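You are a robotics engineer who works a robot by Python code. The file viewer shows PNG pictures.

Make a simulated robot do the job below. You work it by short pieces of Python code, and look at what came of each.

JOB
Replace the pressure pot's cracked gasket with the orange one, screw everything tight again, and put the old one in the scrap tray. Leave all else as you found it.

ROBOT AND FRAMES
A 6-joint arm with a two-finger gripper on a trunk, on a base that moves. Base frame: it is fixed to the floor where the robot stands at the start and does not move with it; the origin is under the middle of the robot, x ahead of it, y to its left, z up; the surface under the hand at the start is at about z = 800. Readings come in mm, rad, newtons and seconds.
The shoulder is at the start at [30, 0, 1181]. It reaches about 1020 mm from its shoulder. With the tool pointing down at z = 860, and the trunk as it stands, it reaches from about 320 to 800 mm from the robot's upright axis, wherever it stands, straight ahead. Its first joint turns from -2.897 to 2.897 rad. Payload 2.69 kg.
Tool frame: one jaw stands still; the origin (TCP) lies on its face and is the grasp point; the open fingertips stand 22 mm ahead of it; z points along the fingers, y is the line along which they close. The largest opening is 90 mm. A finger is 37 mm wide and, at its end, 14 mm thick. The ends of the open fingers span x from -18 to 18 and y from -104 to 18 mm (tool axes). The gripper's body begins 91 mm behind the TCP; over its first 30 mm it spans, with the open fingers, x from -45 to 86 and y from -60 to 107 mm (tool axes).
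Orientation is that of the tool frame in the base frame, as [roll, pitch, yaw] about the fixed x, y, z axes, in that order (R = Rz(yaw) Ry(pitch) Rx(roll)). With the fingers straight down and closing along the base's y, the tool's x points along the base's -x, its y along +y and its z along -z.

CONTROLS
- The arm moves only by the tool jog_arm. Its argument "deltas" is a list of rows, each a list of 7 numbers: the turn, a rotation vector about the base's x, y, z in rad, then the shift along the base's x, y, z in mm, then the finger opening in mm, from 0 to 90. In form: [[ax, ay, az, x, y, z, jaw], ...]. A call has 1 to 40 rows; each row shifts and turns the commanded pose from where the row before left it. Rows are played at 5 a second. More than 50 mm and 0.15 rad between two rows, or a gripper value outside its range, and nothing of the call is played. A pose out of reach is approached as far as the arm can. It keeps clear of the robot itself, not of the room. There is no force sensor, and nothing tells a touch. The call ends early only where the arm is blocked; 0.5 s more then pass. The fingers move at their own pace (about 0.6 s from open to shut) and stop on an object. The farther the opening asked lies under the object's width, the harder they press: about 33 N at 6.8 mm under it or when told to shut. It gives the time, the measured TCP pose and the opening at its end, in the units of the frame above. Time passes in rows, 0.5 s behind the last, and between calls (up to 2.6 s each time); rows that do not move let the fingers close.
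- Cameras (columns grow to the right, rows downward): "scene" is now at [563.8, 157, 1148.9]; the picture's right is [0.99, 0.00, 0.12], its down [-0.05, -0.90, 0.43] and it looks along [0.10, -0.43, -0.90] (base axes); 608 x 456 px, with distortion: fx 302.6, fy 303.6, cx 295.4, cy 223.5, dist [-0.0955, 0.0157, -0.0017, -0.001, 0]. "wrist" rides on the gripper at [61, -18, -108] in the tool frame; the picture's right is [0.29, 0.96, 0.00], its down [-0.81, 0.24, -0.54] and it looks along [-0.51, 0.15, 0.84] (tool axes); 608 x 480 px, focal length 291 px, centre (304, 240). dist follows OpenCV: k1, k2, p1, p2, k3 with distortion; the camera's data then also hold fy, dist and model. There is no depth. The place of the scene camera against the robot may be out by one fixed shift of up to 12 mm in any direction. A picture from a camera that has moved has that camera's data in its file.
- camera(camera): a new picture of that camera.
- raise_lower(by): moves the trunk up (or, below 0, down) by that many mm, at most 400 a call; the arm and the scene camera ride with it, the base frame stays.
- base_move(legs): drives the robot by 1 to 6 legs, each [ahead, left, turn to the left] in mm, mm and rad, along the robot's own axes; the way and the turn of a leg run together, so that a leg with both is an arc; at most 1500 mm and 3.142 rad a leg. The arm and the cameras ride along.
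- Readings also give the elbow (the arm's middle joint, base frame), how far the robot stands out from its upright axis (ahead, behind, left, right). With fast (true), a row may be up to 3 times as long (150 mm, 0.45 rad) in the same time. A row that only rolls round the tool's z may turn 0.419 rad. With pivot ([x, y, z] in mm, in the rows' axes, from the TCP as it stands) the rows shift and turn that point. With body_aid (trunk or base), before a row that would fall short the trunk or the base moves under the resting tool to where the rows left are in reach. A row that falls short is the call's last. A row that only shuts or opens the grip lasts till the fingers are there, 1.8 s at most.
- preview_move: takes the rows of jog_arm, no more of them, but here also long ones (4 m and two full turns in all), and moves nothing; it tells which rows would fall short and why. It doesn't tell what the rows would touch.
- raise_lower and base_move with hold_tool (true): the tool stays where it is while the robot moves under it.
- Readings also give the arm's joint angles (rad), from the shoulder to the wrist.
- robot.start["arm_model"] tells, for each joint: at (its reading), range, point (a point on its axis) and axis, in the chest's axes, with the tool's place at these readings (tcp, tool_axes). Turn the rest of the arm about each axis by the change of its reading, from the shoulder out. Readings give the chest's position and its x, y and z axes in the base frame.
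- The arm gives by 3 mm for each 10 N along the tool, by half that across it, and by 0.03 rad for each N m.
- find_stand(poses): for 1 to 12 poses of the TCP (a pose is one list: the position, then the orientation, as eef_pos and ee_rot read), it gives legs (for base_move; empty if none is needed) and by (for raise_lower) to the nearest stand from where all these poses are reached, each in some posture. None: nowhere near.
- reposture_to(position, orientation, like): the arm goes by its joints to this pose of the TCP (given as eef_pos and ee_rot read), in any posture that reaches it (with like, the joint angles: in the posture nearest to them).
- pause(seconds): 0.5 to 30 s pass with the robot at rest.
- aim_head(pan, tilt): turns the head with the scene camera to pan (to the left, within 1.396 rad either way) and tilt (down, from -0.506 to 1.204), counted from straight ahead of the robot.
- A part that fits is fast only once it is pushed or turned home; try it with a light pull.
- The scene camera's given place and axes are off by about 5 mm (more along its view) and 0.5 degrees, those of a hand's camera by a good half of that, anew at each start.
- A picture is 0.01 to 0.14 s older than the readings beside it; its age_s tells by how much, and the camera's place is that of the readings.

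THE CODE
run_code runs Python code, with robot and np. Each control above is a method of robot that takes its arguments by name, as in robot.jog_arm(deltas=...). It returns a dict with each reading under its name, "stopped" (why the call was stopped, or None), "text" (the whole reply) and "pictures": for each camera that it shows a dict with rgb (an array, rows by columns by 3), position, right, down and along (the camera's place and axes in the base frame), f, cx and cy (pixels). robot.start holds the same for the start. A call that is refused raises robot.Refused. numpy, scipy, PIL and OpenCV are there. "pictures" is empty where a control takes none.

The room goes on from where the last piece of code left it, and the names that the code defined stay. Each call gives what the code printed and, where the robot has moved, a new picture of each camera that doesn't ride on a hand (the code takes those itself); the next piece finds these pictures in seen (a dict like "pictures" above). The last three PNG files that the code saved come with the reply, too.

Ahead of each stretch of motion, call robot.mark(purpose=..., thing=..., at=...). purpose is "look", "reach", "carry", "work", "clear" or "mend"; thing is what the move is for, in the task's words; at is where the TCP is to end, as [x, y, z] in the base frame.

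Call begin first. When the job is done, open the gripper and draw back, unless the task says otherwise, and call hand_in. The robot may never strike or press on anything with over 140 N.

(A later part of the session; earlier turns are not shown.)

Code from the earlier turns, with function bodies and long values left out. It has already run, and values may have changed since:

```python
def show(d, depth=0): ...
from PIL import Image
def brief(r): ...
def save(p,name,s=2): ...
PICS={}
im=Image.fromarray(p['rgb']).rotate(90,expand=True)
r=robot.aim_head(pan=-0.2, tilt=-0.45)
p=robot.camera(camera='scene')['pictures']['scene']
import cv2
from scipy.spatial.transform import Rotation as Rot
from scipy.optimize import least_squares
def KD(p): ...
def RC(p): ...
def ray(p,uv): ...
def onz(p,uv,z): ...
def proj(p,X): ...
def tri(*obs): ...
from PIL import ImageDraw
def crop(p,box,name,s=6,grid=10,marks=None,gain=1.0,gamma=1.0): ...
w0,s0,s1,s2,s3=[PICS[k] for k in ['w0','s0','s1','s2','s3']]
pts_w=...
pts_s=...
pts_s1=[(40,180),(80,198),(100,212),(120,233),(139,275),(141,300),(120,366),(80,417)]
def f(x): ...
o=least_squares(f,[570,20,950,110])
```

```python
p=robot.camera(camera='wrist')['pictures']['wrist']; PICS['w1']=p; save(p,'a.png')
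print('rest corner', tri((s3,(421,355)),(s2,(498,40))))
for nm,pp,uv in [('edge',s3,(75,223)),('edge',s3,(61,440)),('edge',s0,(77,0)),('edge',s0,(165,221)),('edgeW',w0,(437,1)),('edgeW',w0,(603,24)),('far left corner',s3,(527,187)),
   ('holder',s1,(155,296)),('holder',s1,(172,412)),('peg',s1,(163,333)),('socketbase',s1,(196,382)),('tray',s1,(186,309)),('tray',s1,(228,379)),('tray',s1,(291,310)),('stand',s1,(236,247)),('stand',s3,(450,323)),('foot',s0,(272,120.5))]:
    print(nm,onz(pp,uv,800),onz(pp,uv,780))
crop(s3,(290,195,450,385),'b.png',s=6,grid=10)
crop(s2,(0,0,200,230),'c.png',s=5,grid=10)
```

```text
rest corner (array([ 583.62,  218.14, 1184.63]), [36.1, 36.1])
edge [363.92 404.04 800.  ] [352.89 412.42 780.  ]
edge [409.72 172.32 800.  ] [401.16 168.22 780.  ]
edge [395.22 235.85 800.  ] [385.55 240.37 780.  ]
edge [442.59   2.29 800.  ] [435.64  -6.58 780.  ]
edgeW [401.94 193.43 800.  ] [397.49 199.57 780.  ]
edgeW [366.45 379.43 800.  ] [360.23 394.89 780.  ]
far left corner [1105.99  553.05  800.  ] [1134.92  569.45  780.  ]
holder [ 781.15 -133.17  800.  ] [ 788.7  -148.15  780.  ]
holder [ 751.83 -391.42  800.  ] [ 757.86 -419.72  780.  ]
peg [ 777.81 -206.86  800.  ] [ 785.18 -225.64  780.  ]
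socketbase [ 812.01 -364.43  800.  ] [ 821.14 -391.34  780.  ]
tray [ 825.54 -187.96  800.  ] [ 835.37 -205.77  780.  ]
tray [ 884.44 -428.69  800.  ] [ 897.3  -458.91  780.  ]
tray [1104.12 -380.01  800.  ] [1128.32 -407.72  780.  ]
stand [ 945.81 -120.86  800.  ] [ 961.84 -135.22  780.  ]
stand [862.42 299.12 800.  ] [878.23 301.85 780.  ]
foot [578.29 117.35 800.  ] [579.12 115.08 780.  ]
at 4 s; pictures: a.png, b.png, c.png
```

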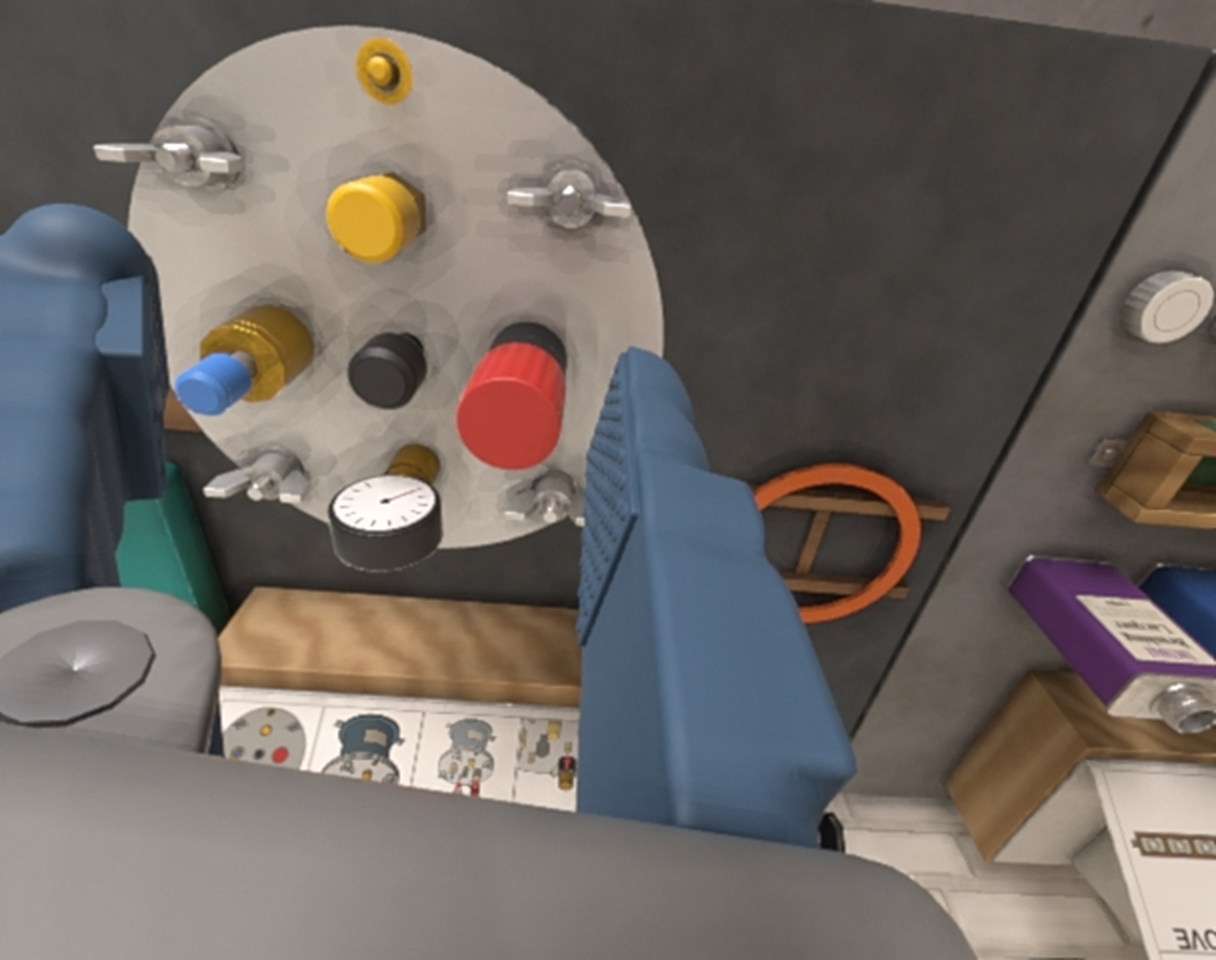

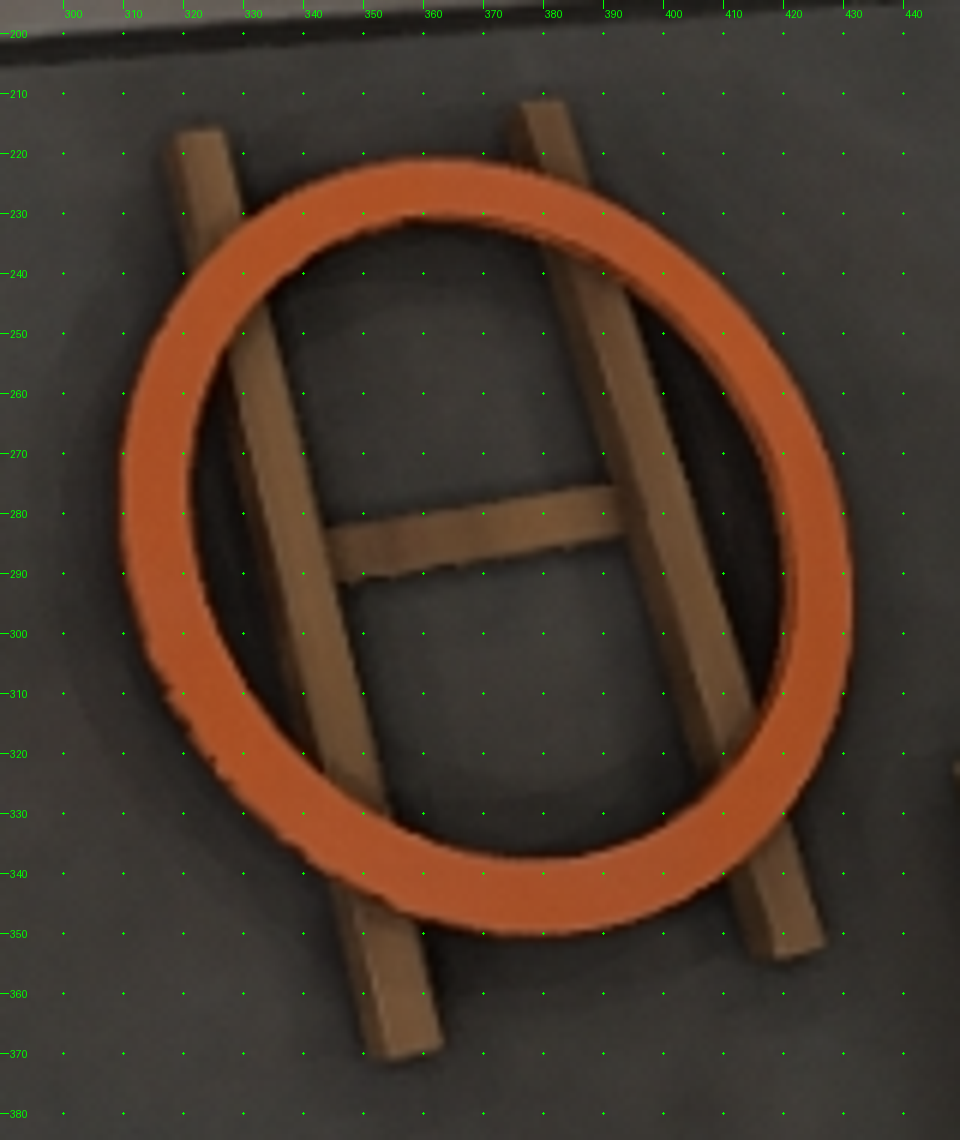

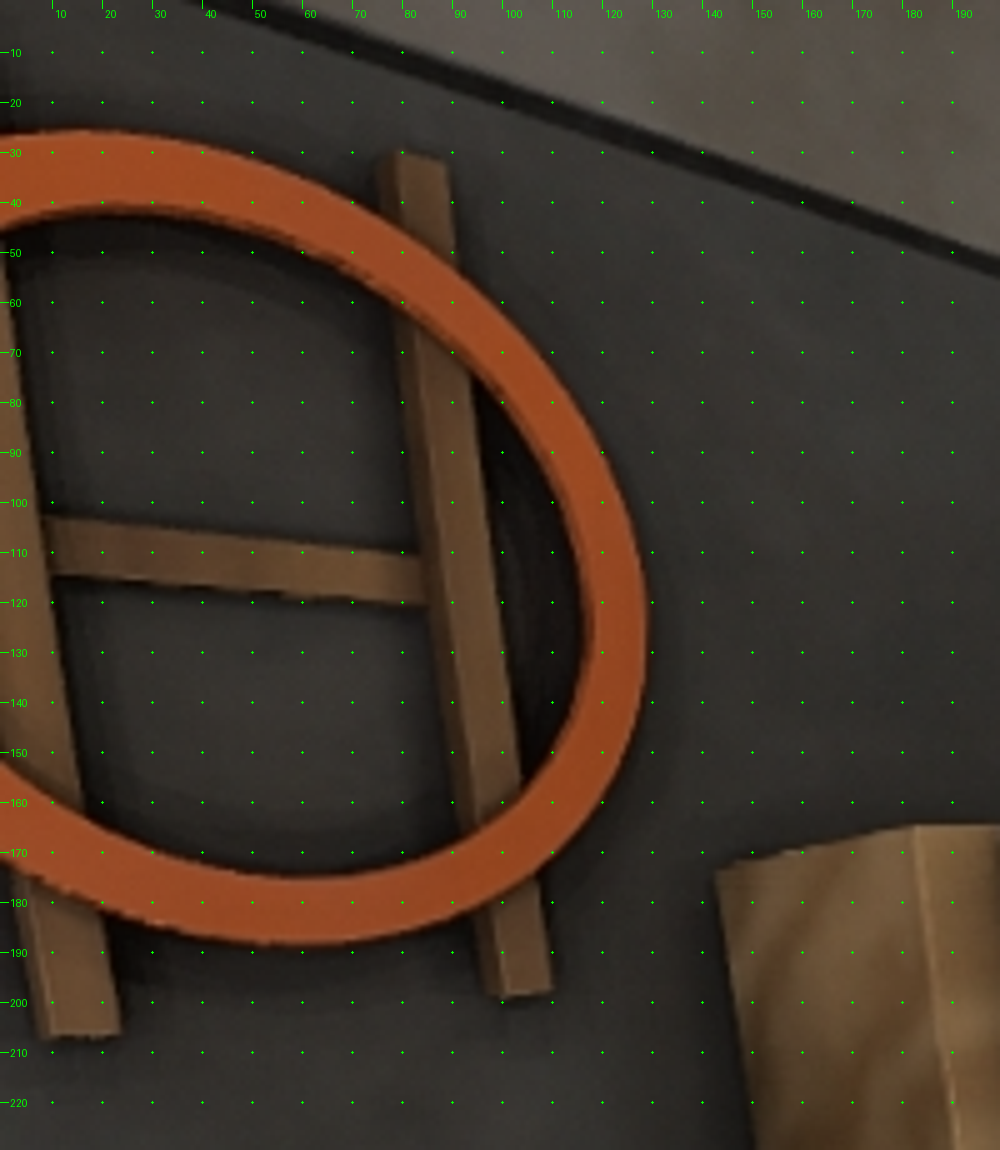

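```python
print('rest',tri((s3,(426.8,351.5)),(s2,(110,197.3))),tri((s3,(383.5,211)),(s2,(89,32))),tri((s3,(363.3,369)),(s2,(23.5,206.5))))
def orange(p):
    a=p['rgb'].astype(float); return ((a[...,0]-a[...,2])>85)&(a[...,0]>1.75*a[...,1])
def contours(mask,minlen=80):
    cs,_=cv2.findContours(mask.astype(np.uint8),cv2.RETR_CCOMP,cv2.CHAIN_APPROX_NONE)
    return sorted([c[:,0,:].astype(float) for c in cs if len(c)>minlen],key=len,reverse=True)
def circ(X):
    A=np.c_[2*X[:,0],2*X[:,1],np.ones(len(X))]; s=np.linalg.lstsq(A,X[:,0]**2+X[:,1]**2,rcond=None)[0]
    r=np.sqrt(s[2]+s[0]**2+s[1]**2); return s[:2],r,np.std(np.hypot(X[:,0]-s[0],X[:,1]-s[1]))
cs=contours(orange(s3))
for z in (810,816,822):
    print(z,[circ(onz(s3,c,z)) for c in cs[:2]])
def pose_R(rpy): return Rot.from_euler('xyz',rpy).as_matrix()
T0=np.array(robot.start['eef_pos']);R0=pose_R(robot.start['ee_rot'])
def toolray(p,uv,T,R):
    o,d=ray(p,uv); return R.T@(o-T),R.T@d
def on_tool_plane(p,uv,T,R,ax,val):
    o,d=toolray(p,uv,T,R); return o+d*(val-o[ax])/d[ax]
crop(w0,(270,160,450,440),'a.png',s=4,grid=10,gamma=0.8)
crop(w0,(0,90,130,380),'b.png',s=4,grid=10,gamma=0.8)
print(R0.T@(np.array(s0['position'])-T0))
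```

```text
rest (array([827.02, 263.22, 787.79]), [0.1, 0.1]) (array([782.65, 465.49, 798.45]), [0.4, 0.4]) (array([734.27, 243.66, 784.65]), [0.4, 0.4])
810 [(array([747.17, 352.  ]), np.float64(85.82588330964607), np.float64(0.5656695522068024)), (array([746.94, 351.67]), np.float64(72.89978089840302), np.float64(0.5529795892269015))]
816 [(array([744.2 , 350.28]), np.float64(84.40099316061806), np.float64(0.5562782480749837)), (array([743.98, 349.95]), np.float64(71.68949123212623), np.float64(0.543798965166683))]
822 [(array([741.24, 348.56]), np.float64(82.97610301159179), np.float64(0.5468869439431675)), (array([741.02, 348.24]), np.float64(70.47920156586267), np.float64(0.5346183411064667))]
[-11.88  66.98 -58.56]
at 4 s; pictures: a.png, b.png
```

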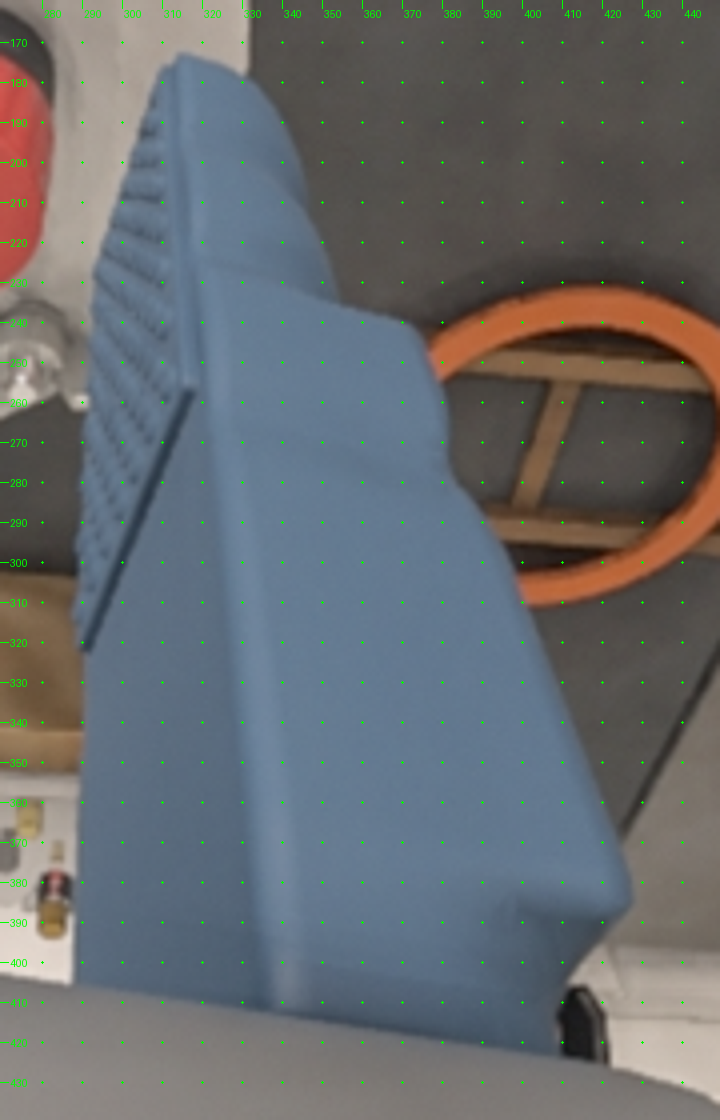

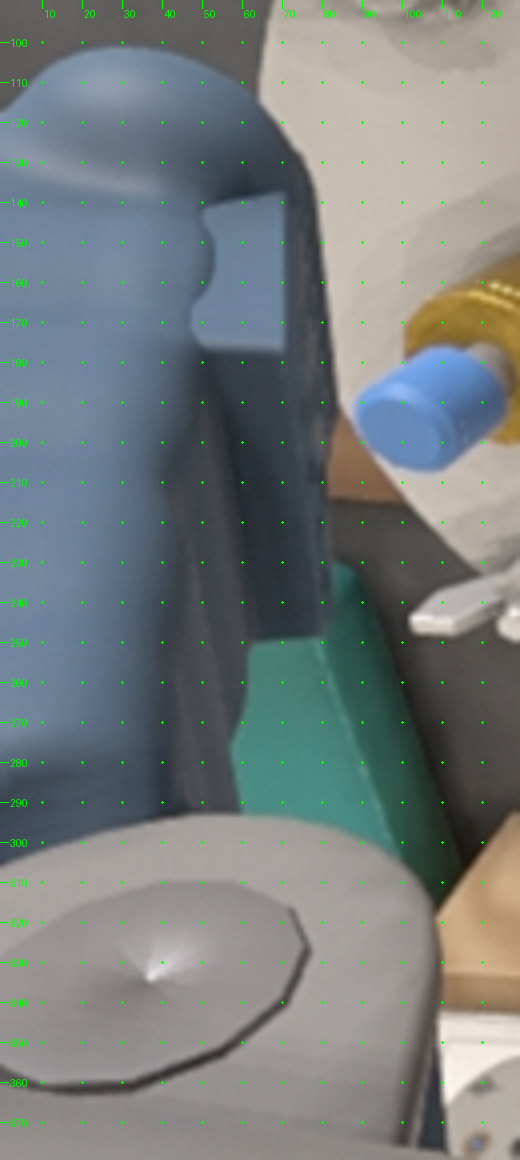

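```python
for uv in [(314,173),(330,179),(345,200),(354,235),(372,240),(381,265),(382,278),(398,305),(427,383),(410,405),(317,257),(340,410)]:
    print(uv,on_tool_plane(w0,uv,T0,R0,0,18.0))
print('pad',[on_tool_plane(w0,uv,T0,R0,1,0.0) for uv in [(310,176),(317,257),(290,322),(292,230)]])
print('moving', [on_tool_plane(w0,uv,T0,R0,1,-90.0) for uv in [(78,135),(83,190),(82,248),(70,137),(70,177)]])
print('moving', [on_tool_plane(w0,uv,T0,R0,0,18.0) for uv in [(30,101),(78,135),(70,137),(70,177),(37,333),(0,118)]])
for uv in [(170,272),(265,263),(278,275),(158,325),(285,340),(120,420),(293,410),(75,430)]:
    print(uv,on_tool_plane(s0,uv,T0,R0,1,18.0),on_tool_plane(s0,uv,T0,R0,1,25.0))
```

```text
(314, 173) [18.   -0.76 24.08]
(330, 179) [18.    7.06 22.27]
(345, 200) [18.   11.95  1.95]
(354, 235) [ 18.    11.54 -25.91]
(372, 240) [ 18.    17.99 -26.06]
(381, 265) [ 18.    17.89 -39.83]
(382, 278) [ 18.    16.63 -46.19]
(398, 305) [ 18.    18.55 -55.89]
(427, 383) [ 18.    18.42 -76.26]
(410, 405) [ 18.    13.17 -81.16]
(317, 257) [ 18.    -2.11 -43.83]
(340, 410) [ 18.     0.02 -83.95]
pad [array([10.42,  0.  , 40.59]), array([ 12.62,   0.  , -35.84]), array([-18.61,   0.  , -34.73]), array([-25.3 ,   0.  ,  42.17])]
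moving [array([ 14.27, -90.  ,   1.24]), array([ -7.69, -90.  ,   0.67]), array([-33.52, -90.  ,  -4.  ]), array([ 14.55, -90.  ,  -2.99]), array([  0.35, -90.  ,  -5.55])]
moving [array([  18.  , -112.12,   11.07]), array([ 18.  , -84.37,  -7.45]), array([ 18.  , -84.76, -10.75]), array([ 18.  , -69.45, -35.28]), array([ 18.  , -45.88, -80.01]), array([  18.  , -104.73,  -11.02])]
(170, 272) [15.34 18.   16.  ] [11.45 25.    5.35]
(265, 263) [-11.91  18.    17.96] [-11.91  25.     7.03]
(278, 275) [-15.34  18.    11.4 ] [-14.85  25.     1.4 ]
(158, 325) [12.9  18.   -5.35] [  9.36  25.   -12.96]
(285, 340) [-15.22  18.   -12.42] [-14.74  25.   -19.02]
(120, 420) [ 13.37  18.   -27.52] [  9.77  25.   -31.96]
(293, 410) [-15.18  18.   -28.09] [-14.71  25.   -32.44]
(75, 430) [ 20.19  18.   -28.93] [ 15.61  25.   -33.17]
at 4 s; pictures: none, as the robot has not moved
```

```python
RB=np.array([[-1,0,0],[0,1,0],[0,0,-1.]])
def Rz(a): return Rot.from_euler('z',a,degrees=True).as_matrix()
def Rpsi(psi): return Rz(psi)@RB
def yhat(psi): return Rpsi(psi)[:,1]
def xhat(psi): return Rpsi(psi)[:,0]
class St: pass
S=St(); S.p=np.array([551.8,90.2,1090.3]); S.psi=0.0; S.jaw=90.0; S.last=None; S.tilt=np.zeros(3)
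LOG=[]
def meas(r=None):
    r=r or S.last
    T=np.array(r['eef_pos']);R=pose_R(r['ee_rot'])
    y=R[:,1]; psi=np.degrees(np.arctan2(-y[0],y[1])); psi+=360*round((S.psi-psi)/360)
    return T,R,psi
def report(r,tag=''):
    T,R,psi=meas(r)
    print(f"{tag} t={r['clock']} cmd={S.p} psi={S.psi:.1f} | meas={T} d={T-S.p} dpsi={psi-S.psi:.2f} lean={np.degrees(R[:2,2])} gap={r['finger_gap']} q7={r['joint angles'][6]} stop={r['stopped']}")
    LOG.append(dict(tag=tag,t=r['clock'],cmd=S.p.copy(),psi=S.psi,T=T,R=R,mpsi=psi,gap=r['finger_gap'],q=r['joint angles']))
def rows_of(states):
    rows=[];p=S.p.copy();psi=S.psi
    for q,a,j in states:
        q=np.array(q,float); rows.append([0,0,float(np.radians(a-psi))]+[float(v) for v in (q-p)]+[float(j)]); p=q;psi=a
    return rows
def play(states,tag='',fast=False):
    r=None
    for i in range(0,len(states),40):
        ch=states[i:i+40]; rows=rows_of(ch)
        r=robot.jog_arm(deltas=rows,fast=True) if fast else robot.jog_arm(deltas=rows)
        S.p=np.array(ch[-1][0],float);S.psi=ch[-1][1];S.jaw=ch[-1][2];S.last=r
        if r['stopped']: print('STOPPED',r['text']); break
    report(r,tag); return r
def path(wps,v=40,w=8.0,blend=25,start=None,acc=14,vend=None):
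    """wps: (pos,psi,jaw[,vmax]); rounded corners, eased ends; v mm/row, w deg/row"""
    p0,a0,j0=start or (S.p,S.psi,S.jaw)
    P=[np.r_[p0,a0,j0,v]]+[np.r_[np.array(x[0],float),x[1],x[2],(x[3] if len(x)>3 else v)] for x in wps]
    k=v/w
    def L(a,b): return max(np.linalg.norm(b[:3]-a[:3]),abs(b[3]-a[3])*k,1e-6)
    pts=[P[0].copy()]; pts[0][5]=P[1][5]
    def line(a,b,vm):
        n=max(2,int(L(a,b)/0.5))
        for t in np.linspace(0,1,n)[1:]:
            x=a+(b-a)*t; x[5]=vm; pts.append(x)
    cur=P[0]
    for i in range(1,len(P)):
        if i<len(P)-1 and blend>0:
            la,lb=L(P[i-1],P[i]),L(P[i],P[i+1]); bl=min(blend,la*0.5,lb*0.5)
            A=P[i]+(P[i-1]-P[i])*bl/la; B=P[i]+(P[i+1]-P[i])*bl/lb
            line(cur,A,P[i][5])
            for t in np.linspace(0,1,max(4,int(4*bl)))[1:]:
                x=(1-t)**2*A+2*t*(1-t)*P[i]+t*t*B; x[5]=P[i][5]*(1-t)+P[i+1][5]*t; pts.append(x)
            cur=B
        else: line(cur,P[i],P[i][5]); cur=P[i]
    pts=np.array(pts); ds=np.array([L(a,b) for a,b in zip(pts[:-1],pts[1:])])
    vm=pts[:,5].copy(); vm[0]=min(vm[0],acc*0.4); vm[-1]=min(vm[-1],vend or acc*0.25)
    for i in range(1,len(vm)): vm[i]=min(vm[i],np.sqrt(vm[i-1]**2+2*acc*ds[i-1]))
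    for i in range(len(vm)-2,-1,-1): vm[i]=min(vm[i],np.sqrt(vm[i+1]**2+2*acc*ds[i]))
    t=np.r_[0,np.cumsum(ds/((vm[1:]+vm[:-1])/2))]; n=max(1,int(np.ceil(t[-1])))
    out=[]
    for tt in np.linspace(0,t[-1],n+1)[1:]:
        x=[np.interp(tt,t,pts[:,c]) for c in range(5)]; out.append((np.array(x[:3]),x[3],x[4]))
    return out
def snap(name,cams=('wrist','scene')):
    T,R,psi=meas(); out=[]
    for c in cams:
        p=robot.camera(camera=c)['pictures'][c]; p['T']=T;p['R']=R;p['cam']=c;p['head']=S.last.get('head pan, tilt');p['gap']=S.last['finger_gap']; PICS[c[0]+name]=p; out.append(p)
    return out
for k in ('w0','s0'): PICS[k].update(T=T0,R=R0,cam={'w':'wrist','s':'scene'}[k[0]],head=[-0.117,0.443])
for k,h in (('w1',[-0.202,-0.449]),('s1',[-0.901,0.443]),('s2',[-1.0,-0.051]),('s3',[-0.202,-0.449])): PICS[k].update(T=np.array([551.9,90.5,1090.2]),R=pose_R([-3.139,-0.002,3.14]),cam={'w':'wrist','s':'scene'}[k[0]],head=h)
NUT={'NL':np.array([518.5,67.,0]),'FL':np.array([655.5,92.5,0]),'FR':np.array([680,-41.5,0]),'NR':np.array([543,-66.5,0])}
Z=lambda z: np.array([0,0,z],float)
tgt=NUT['NL']+yhat(10.5)*28+Z(1030)
robot.mark(purpose='reach',thing='near left wing nut',at=[float(v) for v in tgt])
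r=robot.aim_head(pan=-0.25,tilt=0.443)
play(path([(tgt,10.5,56)]),'above NL')
w,s=snap('4'); save(w,'a.png'); print(s['position'],s['along'],w['position'])
```

```text
above NL t=7.9 cmd=[ 513.4    94.53 1030.  ] psi=10.5 | meas=[ 513.    93.1 1033.4] d=[-0.4  -1.43  3.4 ] dpsi=-0.21 lean=[ 0.04 -0.2 ] gap=55.6 q7=0.017 stop=None
[ 526.8  164.2 1093.3] [ 0.3  -0.39 -0.87] [ 456.1   64.7 1140.2]
at 8 s; pictures: scene, a.png
```

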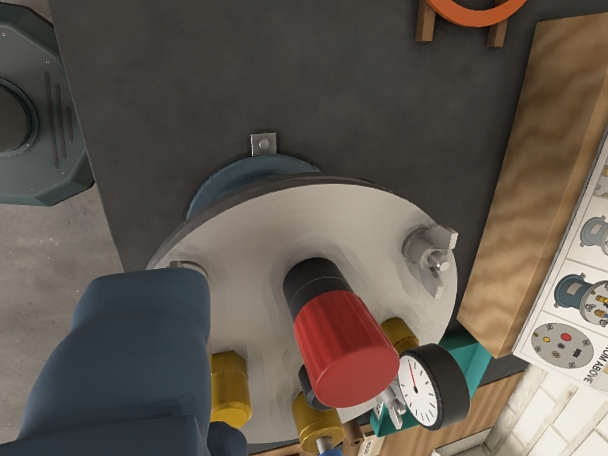

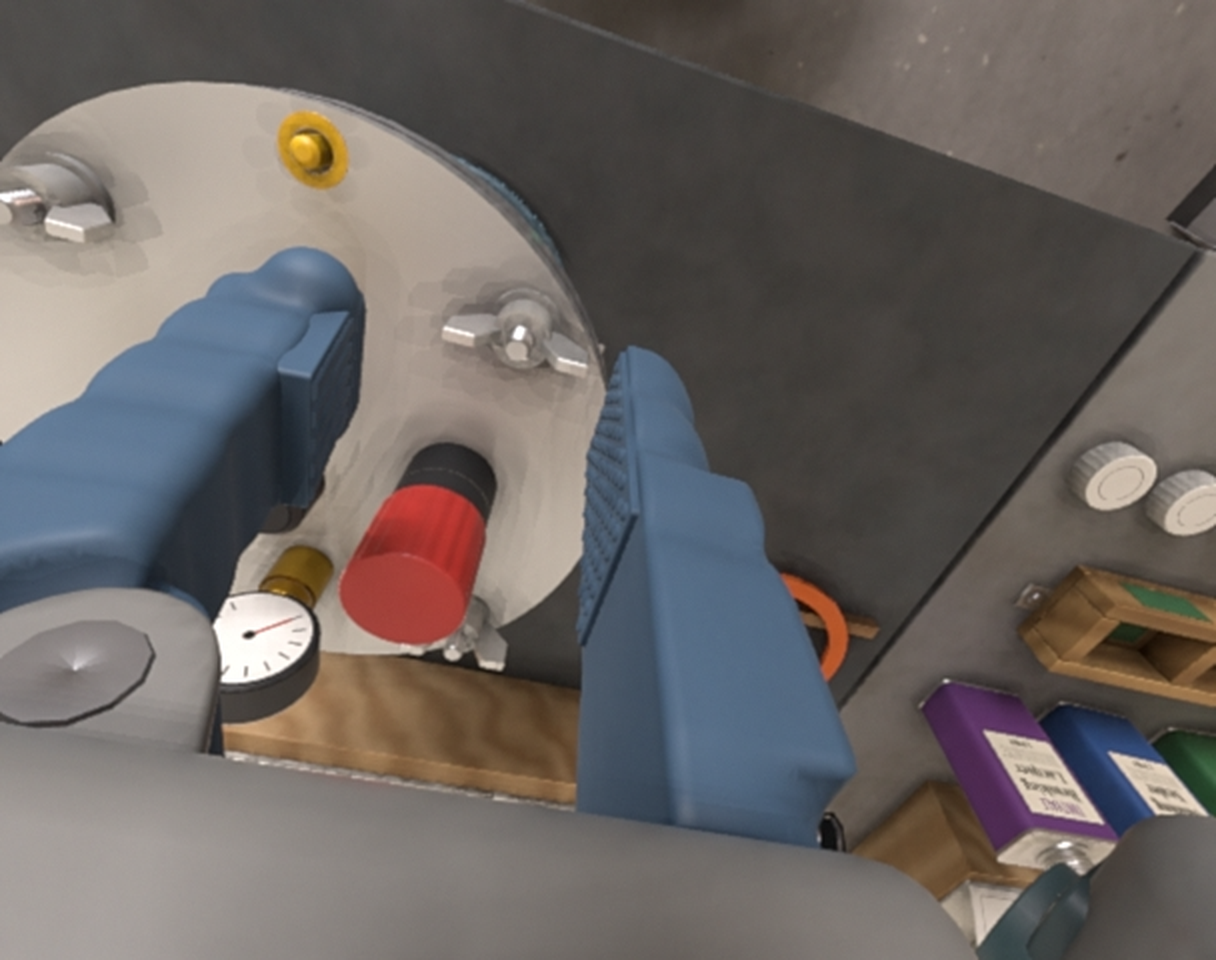

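```python
# tool pose from the wrist camera's data
CW_R=R0.T@RC(w0).T; CW_t=R0.T@(np.array(w0['position'])-T0); print(CW_t,CW_R)
def tool_from_w(p):
    R=RC(p).T@CW_R.T; U,_,V=np.linalg.svd(R);R=U@V; return np.array(p['position'])-R@CW_t,R
print(tool_from_w(PICS['w4']))
for i in range(3):
    p=robot.camera(camera='wrist')['pictures']['wrist']; print(tool_from_w(p)[0], p['position'])
w4,s4=PICS['w4'],PICS['s4']
crop(w4,(210,130,320,210),'a.png',s=10,grid=10)
crop(w4,(90,110,200,280),'b.png',s=7,grid=10,gamma=0.7)
crop(s4,(380,210,480,320),'c.png',s=9,grid=10)
```

```text
[  61.29  -19.06 -108.17] [[ 0.29 -0.81 -0.51]
 [ 0.96  0.24  0.16]
 [-0.   -0.54  0.84]]
(array([ 513.38,   93.79, 1032.07]), array([[-0.98, -0.18,  0.  ],
       [-0.18,  0.98, -0.  ],
       [-0.  , -0.  , -1.  ]]))
[ 513.38   93.79 1032.07] [ 456.1   64.7 1140.2]
[ 513.38   93.79 1032.07] [ 456.1   64.7 1140.2]
[ 513.38   93.79 1032.07] [ 456.1   64.7 1140.2]
at 8 s; pictures: a.png, b.png, c.png
```

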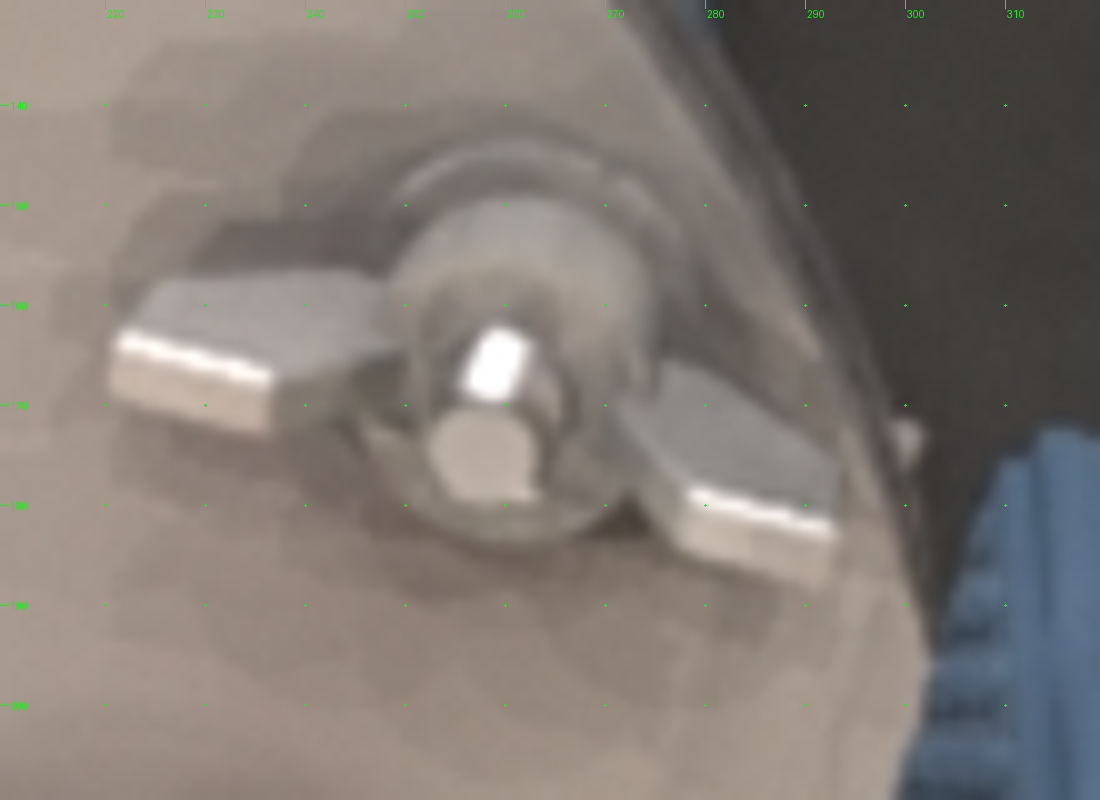

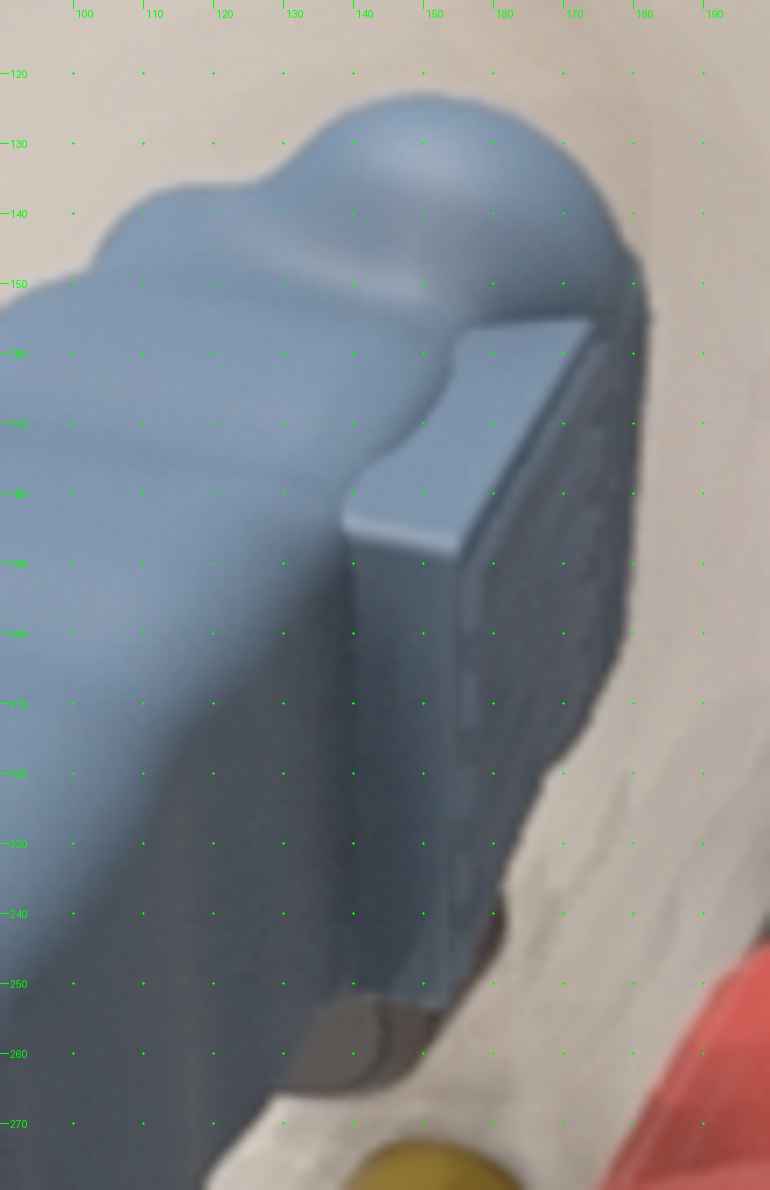

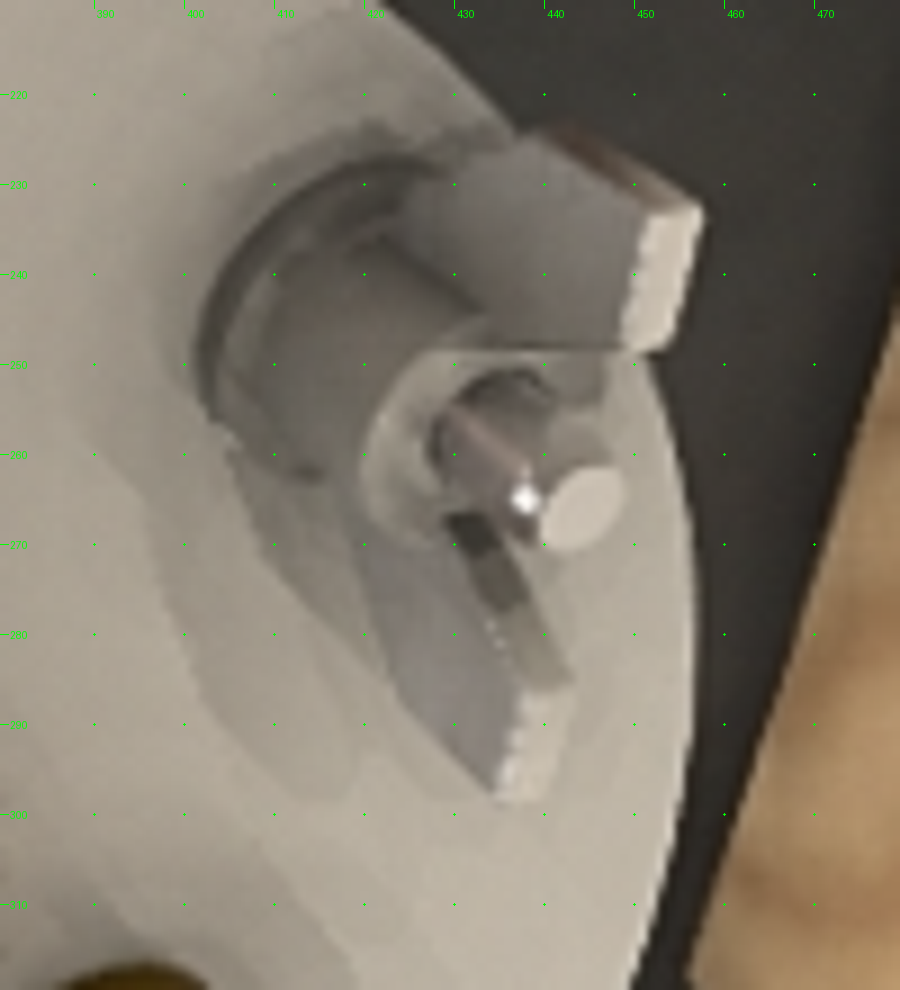

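```python
print('stud NL',tri((w0,(284.3,100)),(w4,(257.8,175))), tri((w0,(284.3,100)),(w4,(257.8,175)),(s0,(189,237.3))))
print('stud FL',tri((s0,(404.3,190)),(s1,(26,212)),(s4,(444,266))))
print('wing FL a',tri((s0,(404.5,165)),(s4,(453,240))),'b',tri((s0,(405.8,215.5)),(s4,(439,292)),(s1,(43,237))))
for z in (972,975):
    a=onz(w4,(220.8,166),z);b=onz(w4,(292.7,185.3),z);print(z,a,b,np.linalg.norm(a-b),(a+b)/2,np.degrees(np.arctan2(*(b-a)[[1,0]])))
T4,R4=tool_from_w(w4)
for uv in [(174,155),(155,189),(138.5,184.5),(150,123),(178,145),(103,148),(115,136),(50,195),(0,220)]:
    print(uv,on_tool_plane(w4,uv,T4,R4,0,18.0),on_tool_plane(w4,uv,T4,R4,0,14.0))
print(on_tool_plane(w4,(153,253),T4,R4,0,-18.0),on_tool_plane(w4,(153,253),T4,R4,0,-14.0))
print([on_tool_plane(w4,(179,200),T4,R4,0,x) for x in (-14,-18)])
```

```text
stud NL (array([517.93,  66.54, 985.14]), [0.4, 0.4]) (array([518.69,  67.52, 978.88]), [1.6, 1.6, 2.6])
stud FL (array([653.02,  95.7 , 981.68]), [1.5, 1.0, 1.0])
wing FL a (array([645.75, 113.75, 988.06]), [0.0, 0.0]) b (array([656.2 ,  79.03, 982.91]), [1.5, 1.0, 1.1])
972 [527.91  45.63 972.  ] [519.46  88.66 972.  ] 43.85045489954149 [523.68  67.15 972.  ] 101.1154116898844
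975 [526.63  45.97 975.  ] [518.33  88.23 975.  ] 43.06834214865788 [522.48  67.1  975.  ] 101.11541168988443
(174, 155) [ 18.   -55.43  -1.47] [ 14.   -58.79   8.39]
(155, 189) [ 18.   -50.33 -29.95] [ 14.   -53.22 -22.72]
(138.5, 184.5) [ 18.   -54.89 -29.84] [ 14.   -58.2  -22.61]
(150, 123) [ 18.   -75.75  26.31] [ 14.   -80.99  38.73]
(178, 145) [ 18.   -57.96   9.7 ] [ 14.   -61.56  20.59]
(103, 148) [ 18.   -73.98 -12.18] [ 14.   -79.05  -3.31]
(115, 136) [ 18.   -76.92   0.67] [ 14.   -82.27  10.73]
(50, 195) [ 18.   -67.38 -45.46] [ 14.   -71.84 -39.66]
(0, 220) [ 18.   -67.96 -57.9 ] [ 14.   -72.48 -53.25]
[-18.   -56.28 -15.07] [-14.   -54.4  -19.76]
[array([-14.  , -60.15,  23.25]), array([-18.  , -62.33,  30.23])]
at 8 s; pictures: none, as the robot has not moved
```

```python
def arc(c,rad,psi1,z1,jaw,step=8.4,rad0=None,ease=True,jaw0=None):
    """turn about the upright axis through c, TCP at distance rad on the fixed jaw's side"""
    psi0=S.psi; z0=S.p[2]; c=np.array([c[0],c[1],0.])
    e0=S.p-(c+yhat(psi0)*rad+Z(z0))
    tot=abs(psi1-psi0); n=int(np.ceil(tot/step))+(1 if ease else 0)
    wts=np.ones(n)
    if ease and n>2: wts[0]=wts[-1]=0.5
    ts=np.cumsum(wts)/wts.sum()
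    return [(c+yhat(psi0+(psi1-psi0)*t)*rad+Z(z0+(z1-z0)*t)+e0*max(0,1-3*t),psi0+(psi1-psi0)*t,jaw) for t in ts]
def snap(name,cams=('wrist','scene')):
    out=[]
    pw=robot.camera(camera='wrist')['pictures']['wrist']; T,R=tool_from_w(pw)
    for c in cams:
        p=pw if c=='wrist' else robot.camera(camera=c)['pictures'][c]
        p['T']=T;p['R']=R;p['cam']=c;p['head']=S.last.get('head pan, tilt');p['gap']=S.last['finger_gap'];p['cmd']=S.p.copy();p['psi']=S.psi; PICS[c[0]+name]=p; out.append(p)
    print('  snap',name,'T',T,'d',T-S.p,'lean',np.degrees(R[:2,2]))
    return out
for k in ('w4','s4'): PICS[k]['T'],PICS[k]['R']=T4,R4
c=NUT['NL']
robot.mark(purpose='reach',thing='near left wing nut',at=[float(v) for v in c+yhat(-165)*27+Z(1020)])
play(arc(c,27,-78,1026,54),'wind1'); w,s=snap('5'); save(w,'a.png'); save(s,'c.png')
play(arc(c,27,-165,1020,52),'wind2'); w,s=snap('6'); save(w,'b.png')
print(S.last['text'])
```

```text
wind1 t=10.7 cmd=[ 544.91   72.61 1026.  ] psi=-78.0 | meas=[ 542.9   71.3 1028. ] d=[-2.01 -1.31  2.  ] dpsi=0.04 lean=[0.07 0.13] gap=53.5 q7=1.496 stop=None
  snap 5 T [ 543.63   70.91 1026.55] d [-1.28 -1.7   0.55] lean [0.06 0.02]
wind2 t=13.5 cmd=[ 525.49   40.92 1020.  ] psi=-165.0 | meas=[ 523.1   40.4 1022.5] d=[-2.39 -0.52  2.5 ] dpsi=-0.39 lean=[-0.17 -0.01] gap=51.7 q7=2.967 stop=None
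  snap 6 T [ 523.39   38.87 1020.16] d [-2.1  -2.05  0.16] lean [-0.18  0.07]
clock: 13.5
eef_pos: [523.1, 40.4, 1022.5]
ee_rot: [-3.141, 0.003, 0.255]
finger_gap: 51.7
joint angles: [-0.08, 0.478, 0.0, 1.967, 0.0, 0.696, 2.967]
elbow: [250.8, 19.5, 1522.6]
joints allow a turn about the tool's z of: [0.0, -5.934]
trunk travel left (down, up): [-250.0, 290.0]
robot x, y, heading: [2.3, -2.5, -0.003]
stands out: [604.0, 270.0, 270.0, 270.0]
chest position: [2.8, -0.1, 1180.6]
chest axes: [[1.0, 0.0, -0.0029], [0.0, 1.0, -0.0002], [0.0029, 0.0002, 1.0]]
head pan, tilt: [-0.248, 0.443]
at 13 s; pictures: scene, a.png, c.png, b.png
```

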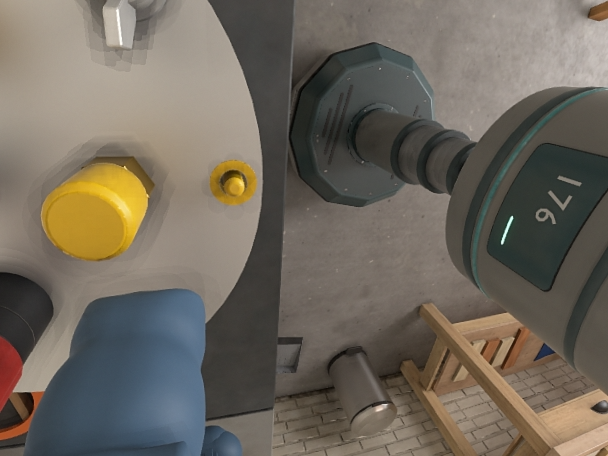

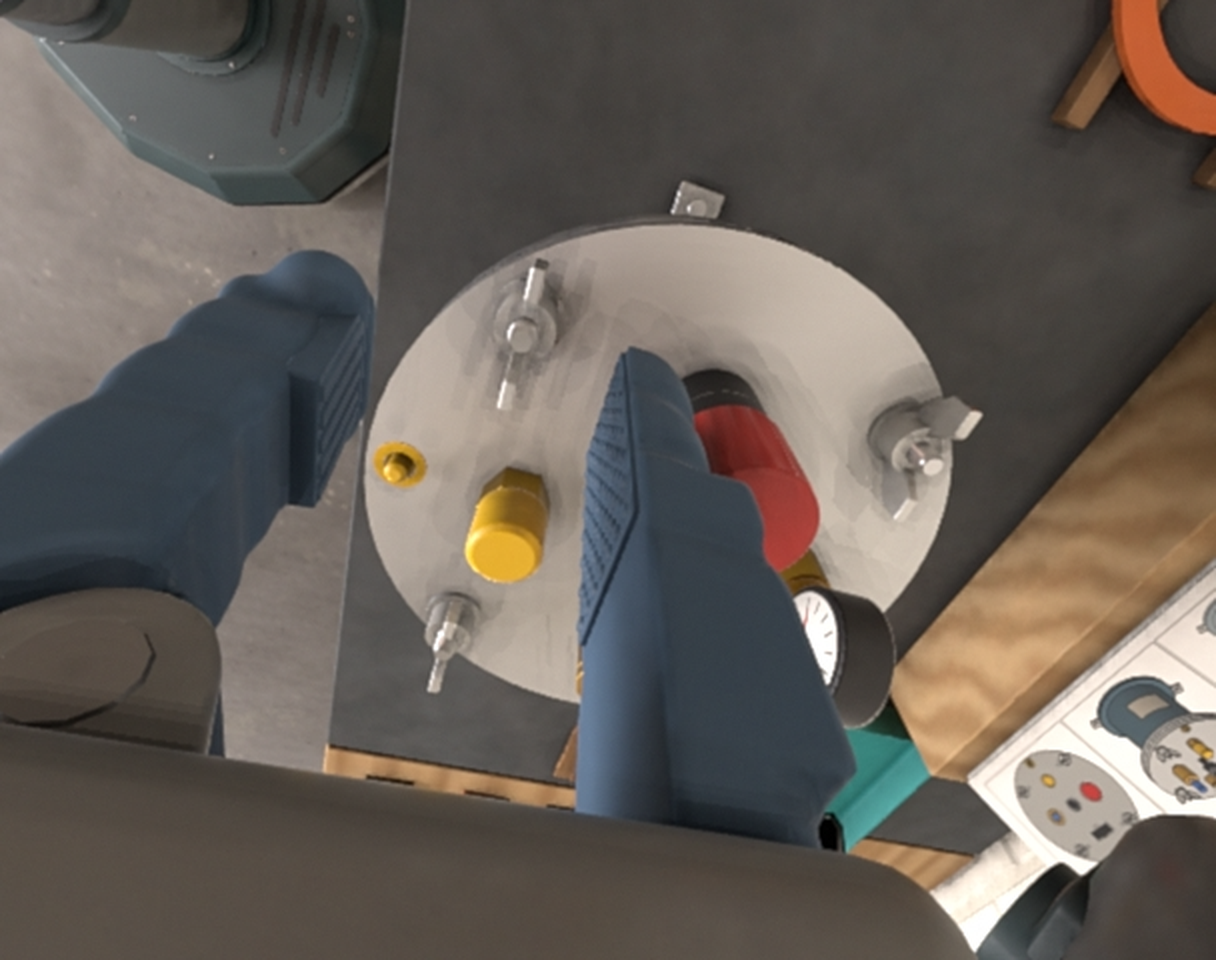

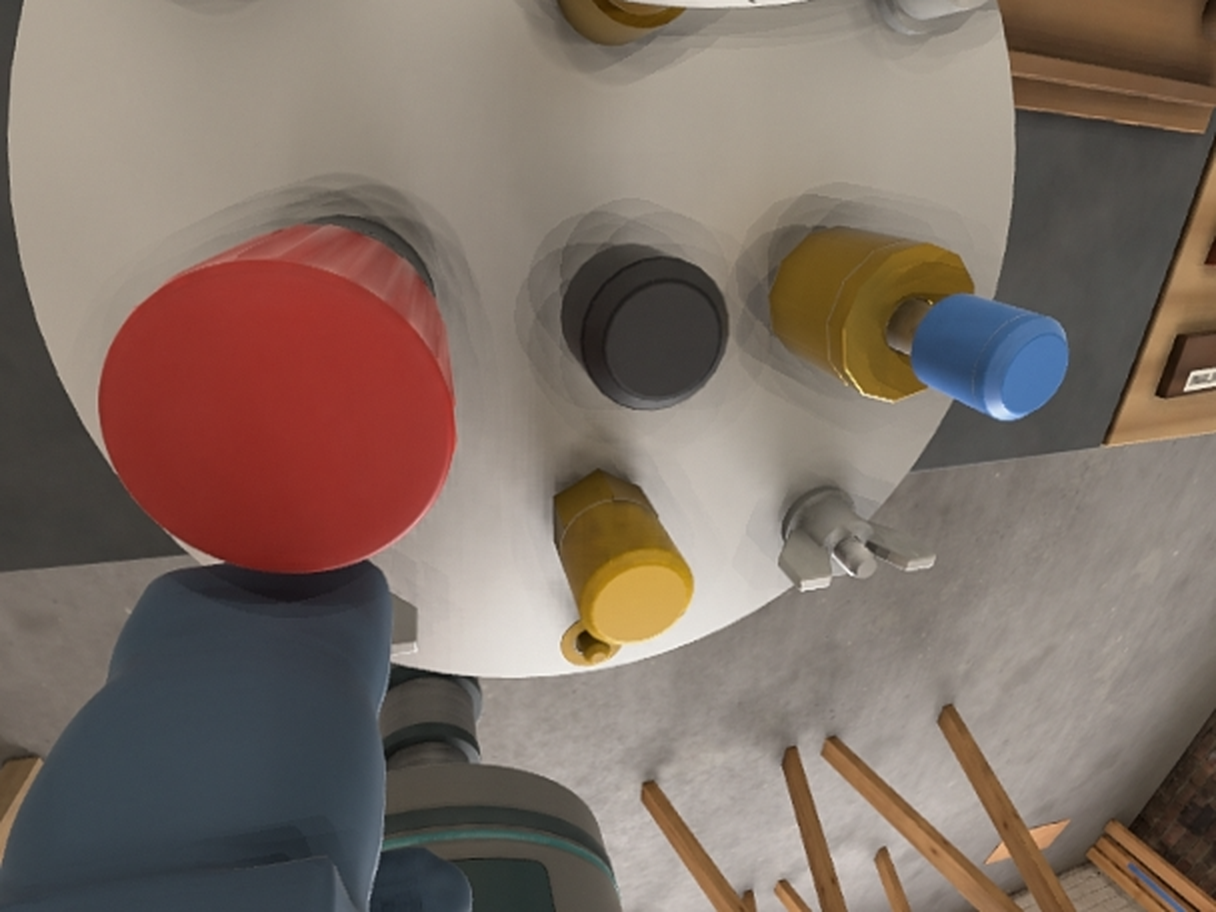

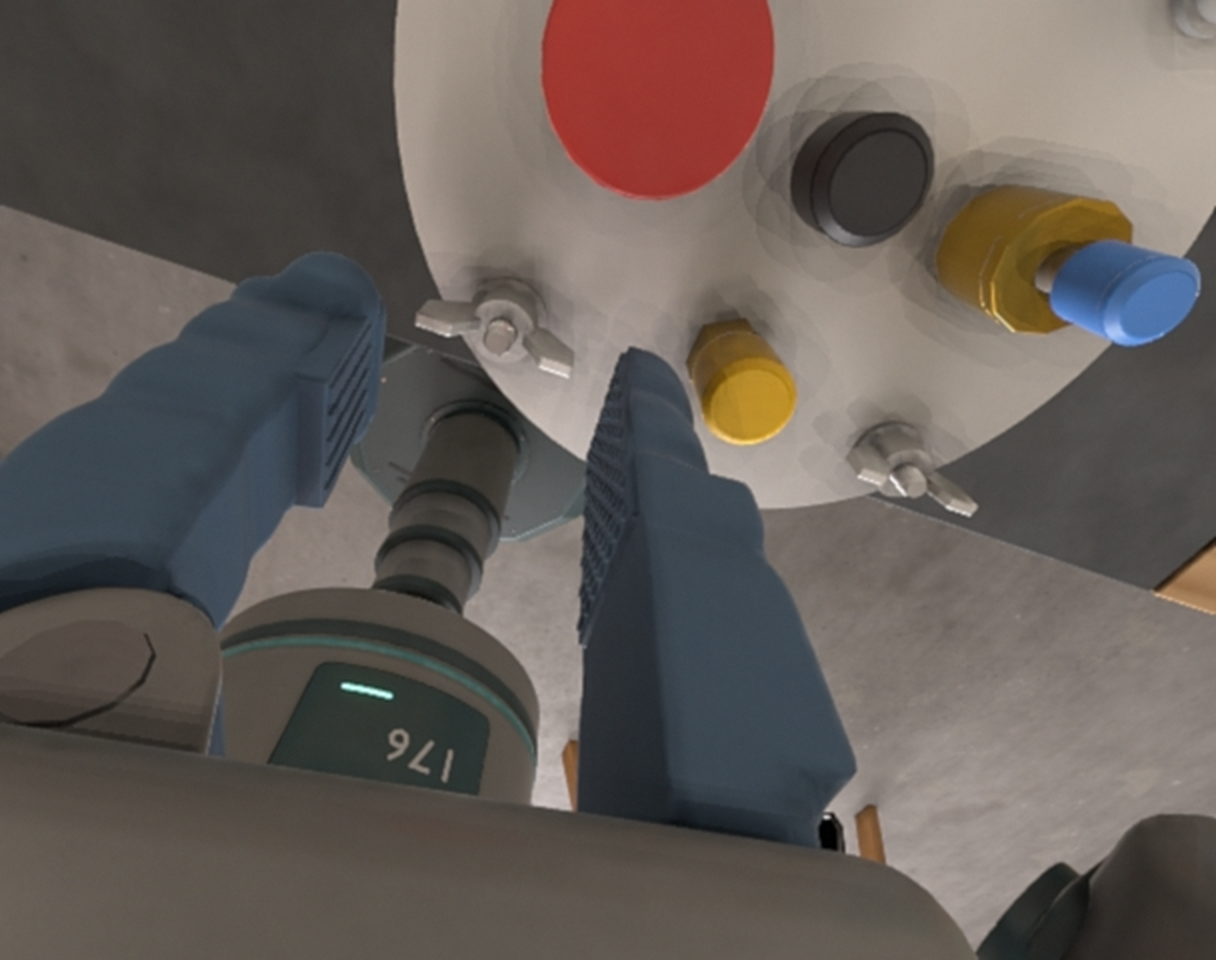

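```python
w1=PICS['w1']; R1=pose_R([-3.139,-0.002,3.14]); print(R1.T@(np.array(w1['position'])-np.array([551.9,90.5,1090.2])), w1['position'])
G={'NL':[519,67,982],'FL':[654,93,982],'FR':[679,-42,982],'NR':[543,-67,982],'knob':[598,13,997],'red':[588,63,1020],'blue':[607,-36,1022],'yel':[549,4,997],'pin':[502,-5,962],'hub':[648,22,1003],'foot':[578,118,803]}
def montage(items,name,half=16,s=6,cols=6,gamma=1.0):
    tiles=[]
    for pk,lab,uv in items:
        p=PICS[pk];u,v=int(round(uv[0])),int(round(uv[1]))
        im=crop(p,(u-half,v-half,u+half,v+half),None,s=s,grid=10 if half>12 else 5,marks=[uv],gamma=gamma); ImageDraw.Draw(im).text((40,2*half*s-14),f'{pk} {lab} {uv[0]:.1f},{uv[1]:.1f}',fill=(255,255,0)); tiles.append(im)
    W=2*half*s; rows=(len(tiles)+cols-1)//cols; M=Image.new('RGB',(cols*(W+4),rows*(W+4)))
    for i,t in enumerate(tiles): M.paste(t,((i%cols)*(W+4),(i//cols)*(W+4)))
    M.save(name)
OBS={'w0':{'NL':(284.3,100),'FL':(275,257),'FR':(128,246.5),'NR':(84,78.5),'pin':(189.5,35),'hub':(192.7,250)},
 'w4':{'NL':(257.8,175),'FL':(226,327),'NR':(1.5,107),'pin':(152,76),'hub':(124,317)},
 'w5':{'NL':(260,167.5),'FL':(465.5,232.5),'pin':(197,235),'foot':(348.5,103.5)},
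 'w6':{'NL':(249,169.5),'NR':(457,243.5)},
 's0':{'NL':(189,237.3),'FL':(404.3,190),'foot':(272,120.5),'hub':(394.5,304)},
 's1':{'FL':(26,212)},'s4':{'FL':(444,266),'foot':(263.5,145),'hub':(415.5,388)},
 's5':{'NR':(431,283.5),'pin':(298.5,327.5)},'s6':{'pin':(235,187)}}
montage([(pk,k,uv) for pk,o in OBS.items() for k,uv in o.items()],'a.png',half=12,s=9,cols=6)
big={'w0':{'knob':(189,192.5),'red':(254.5,212),'blue':(99.5,198),'yel':(181,113)},'w4':{'red':(202,299)},'w5':{'yel':(251,279)},'w6':{'knob':(439,90),'blue':(581,152),'yel':(375,201)},
 's0':{'knob':(318.5,312.5),'blue':(334.5,391)},'s5':{'knob':(330.5,170),'blue':(517,186),'yel':(320,300)},'s6':{'yel':(85,222)}}
montage([(pk,k,uv) for pk,o in big.items() for k,uv in o.items()],'b.png',half=34,s=5,cols=4)
```

```text
[  61.48  -19.58 -107.33] [ 490.6   71.3 1197.7]
at 13 s; pictures: a.png, b.png
```

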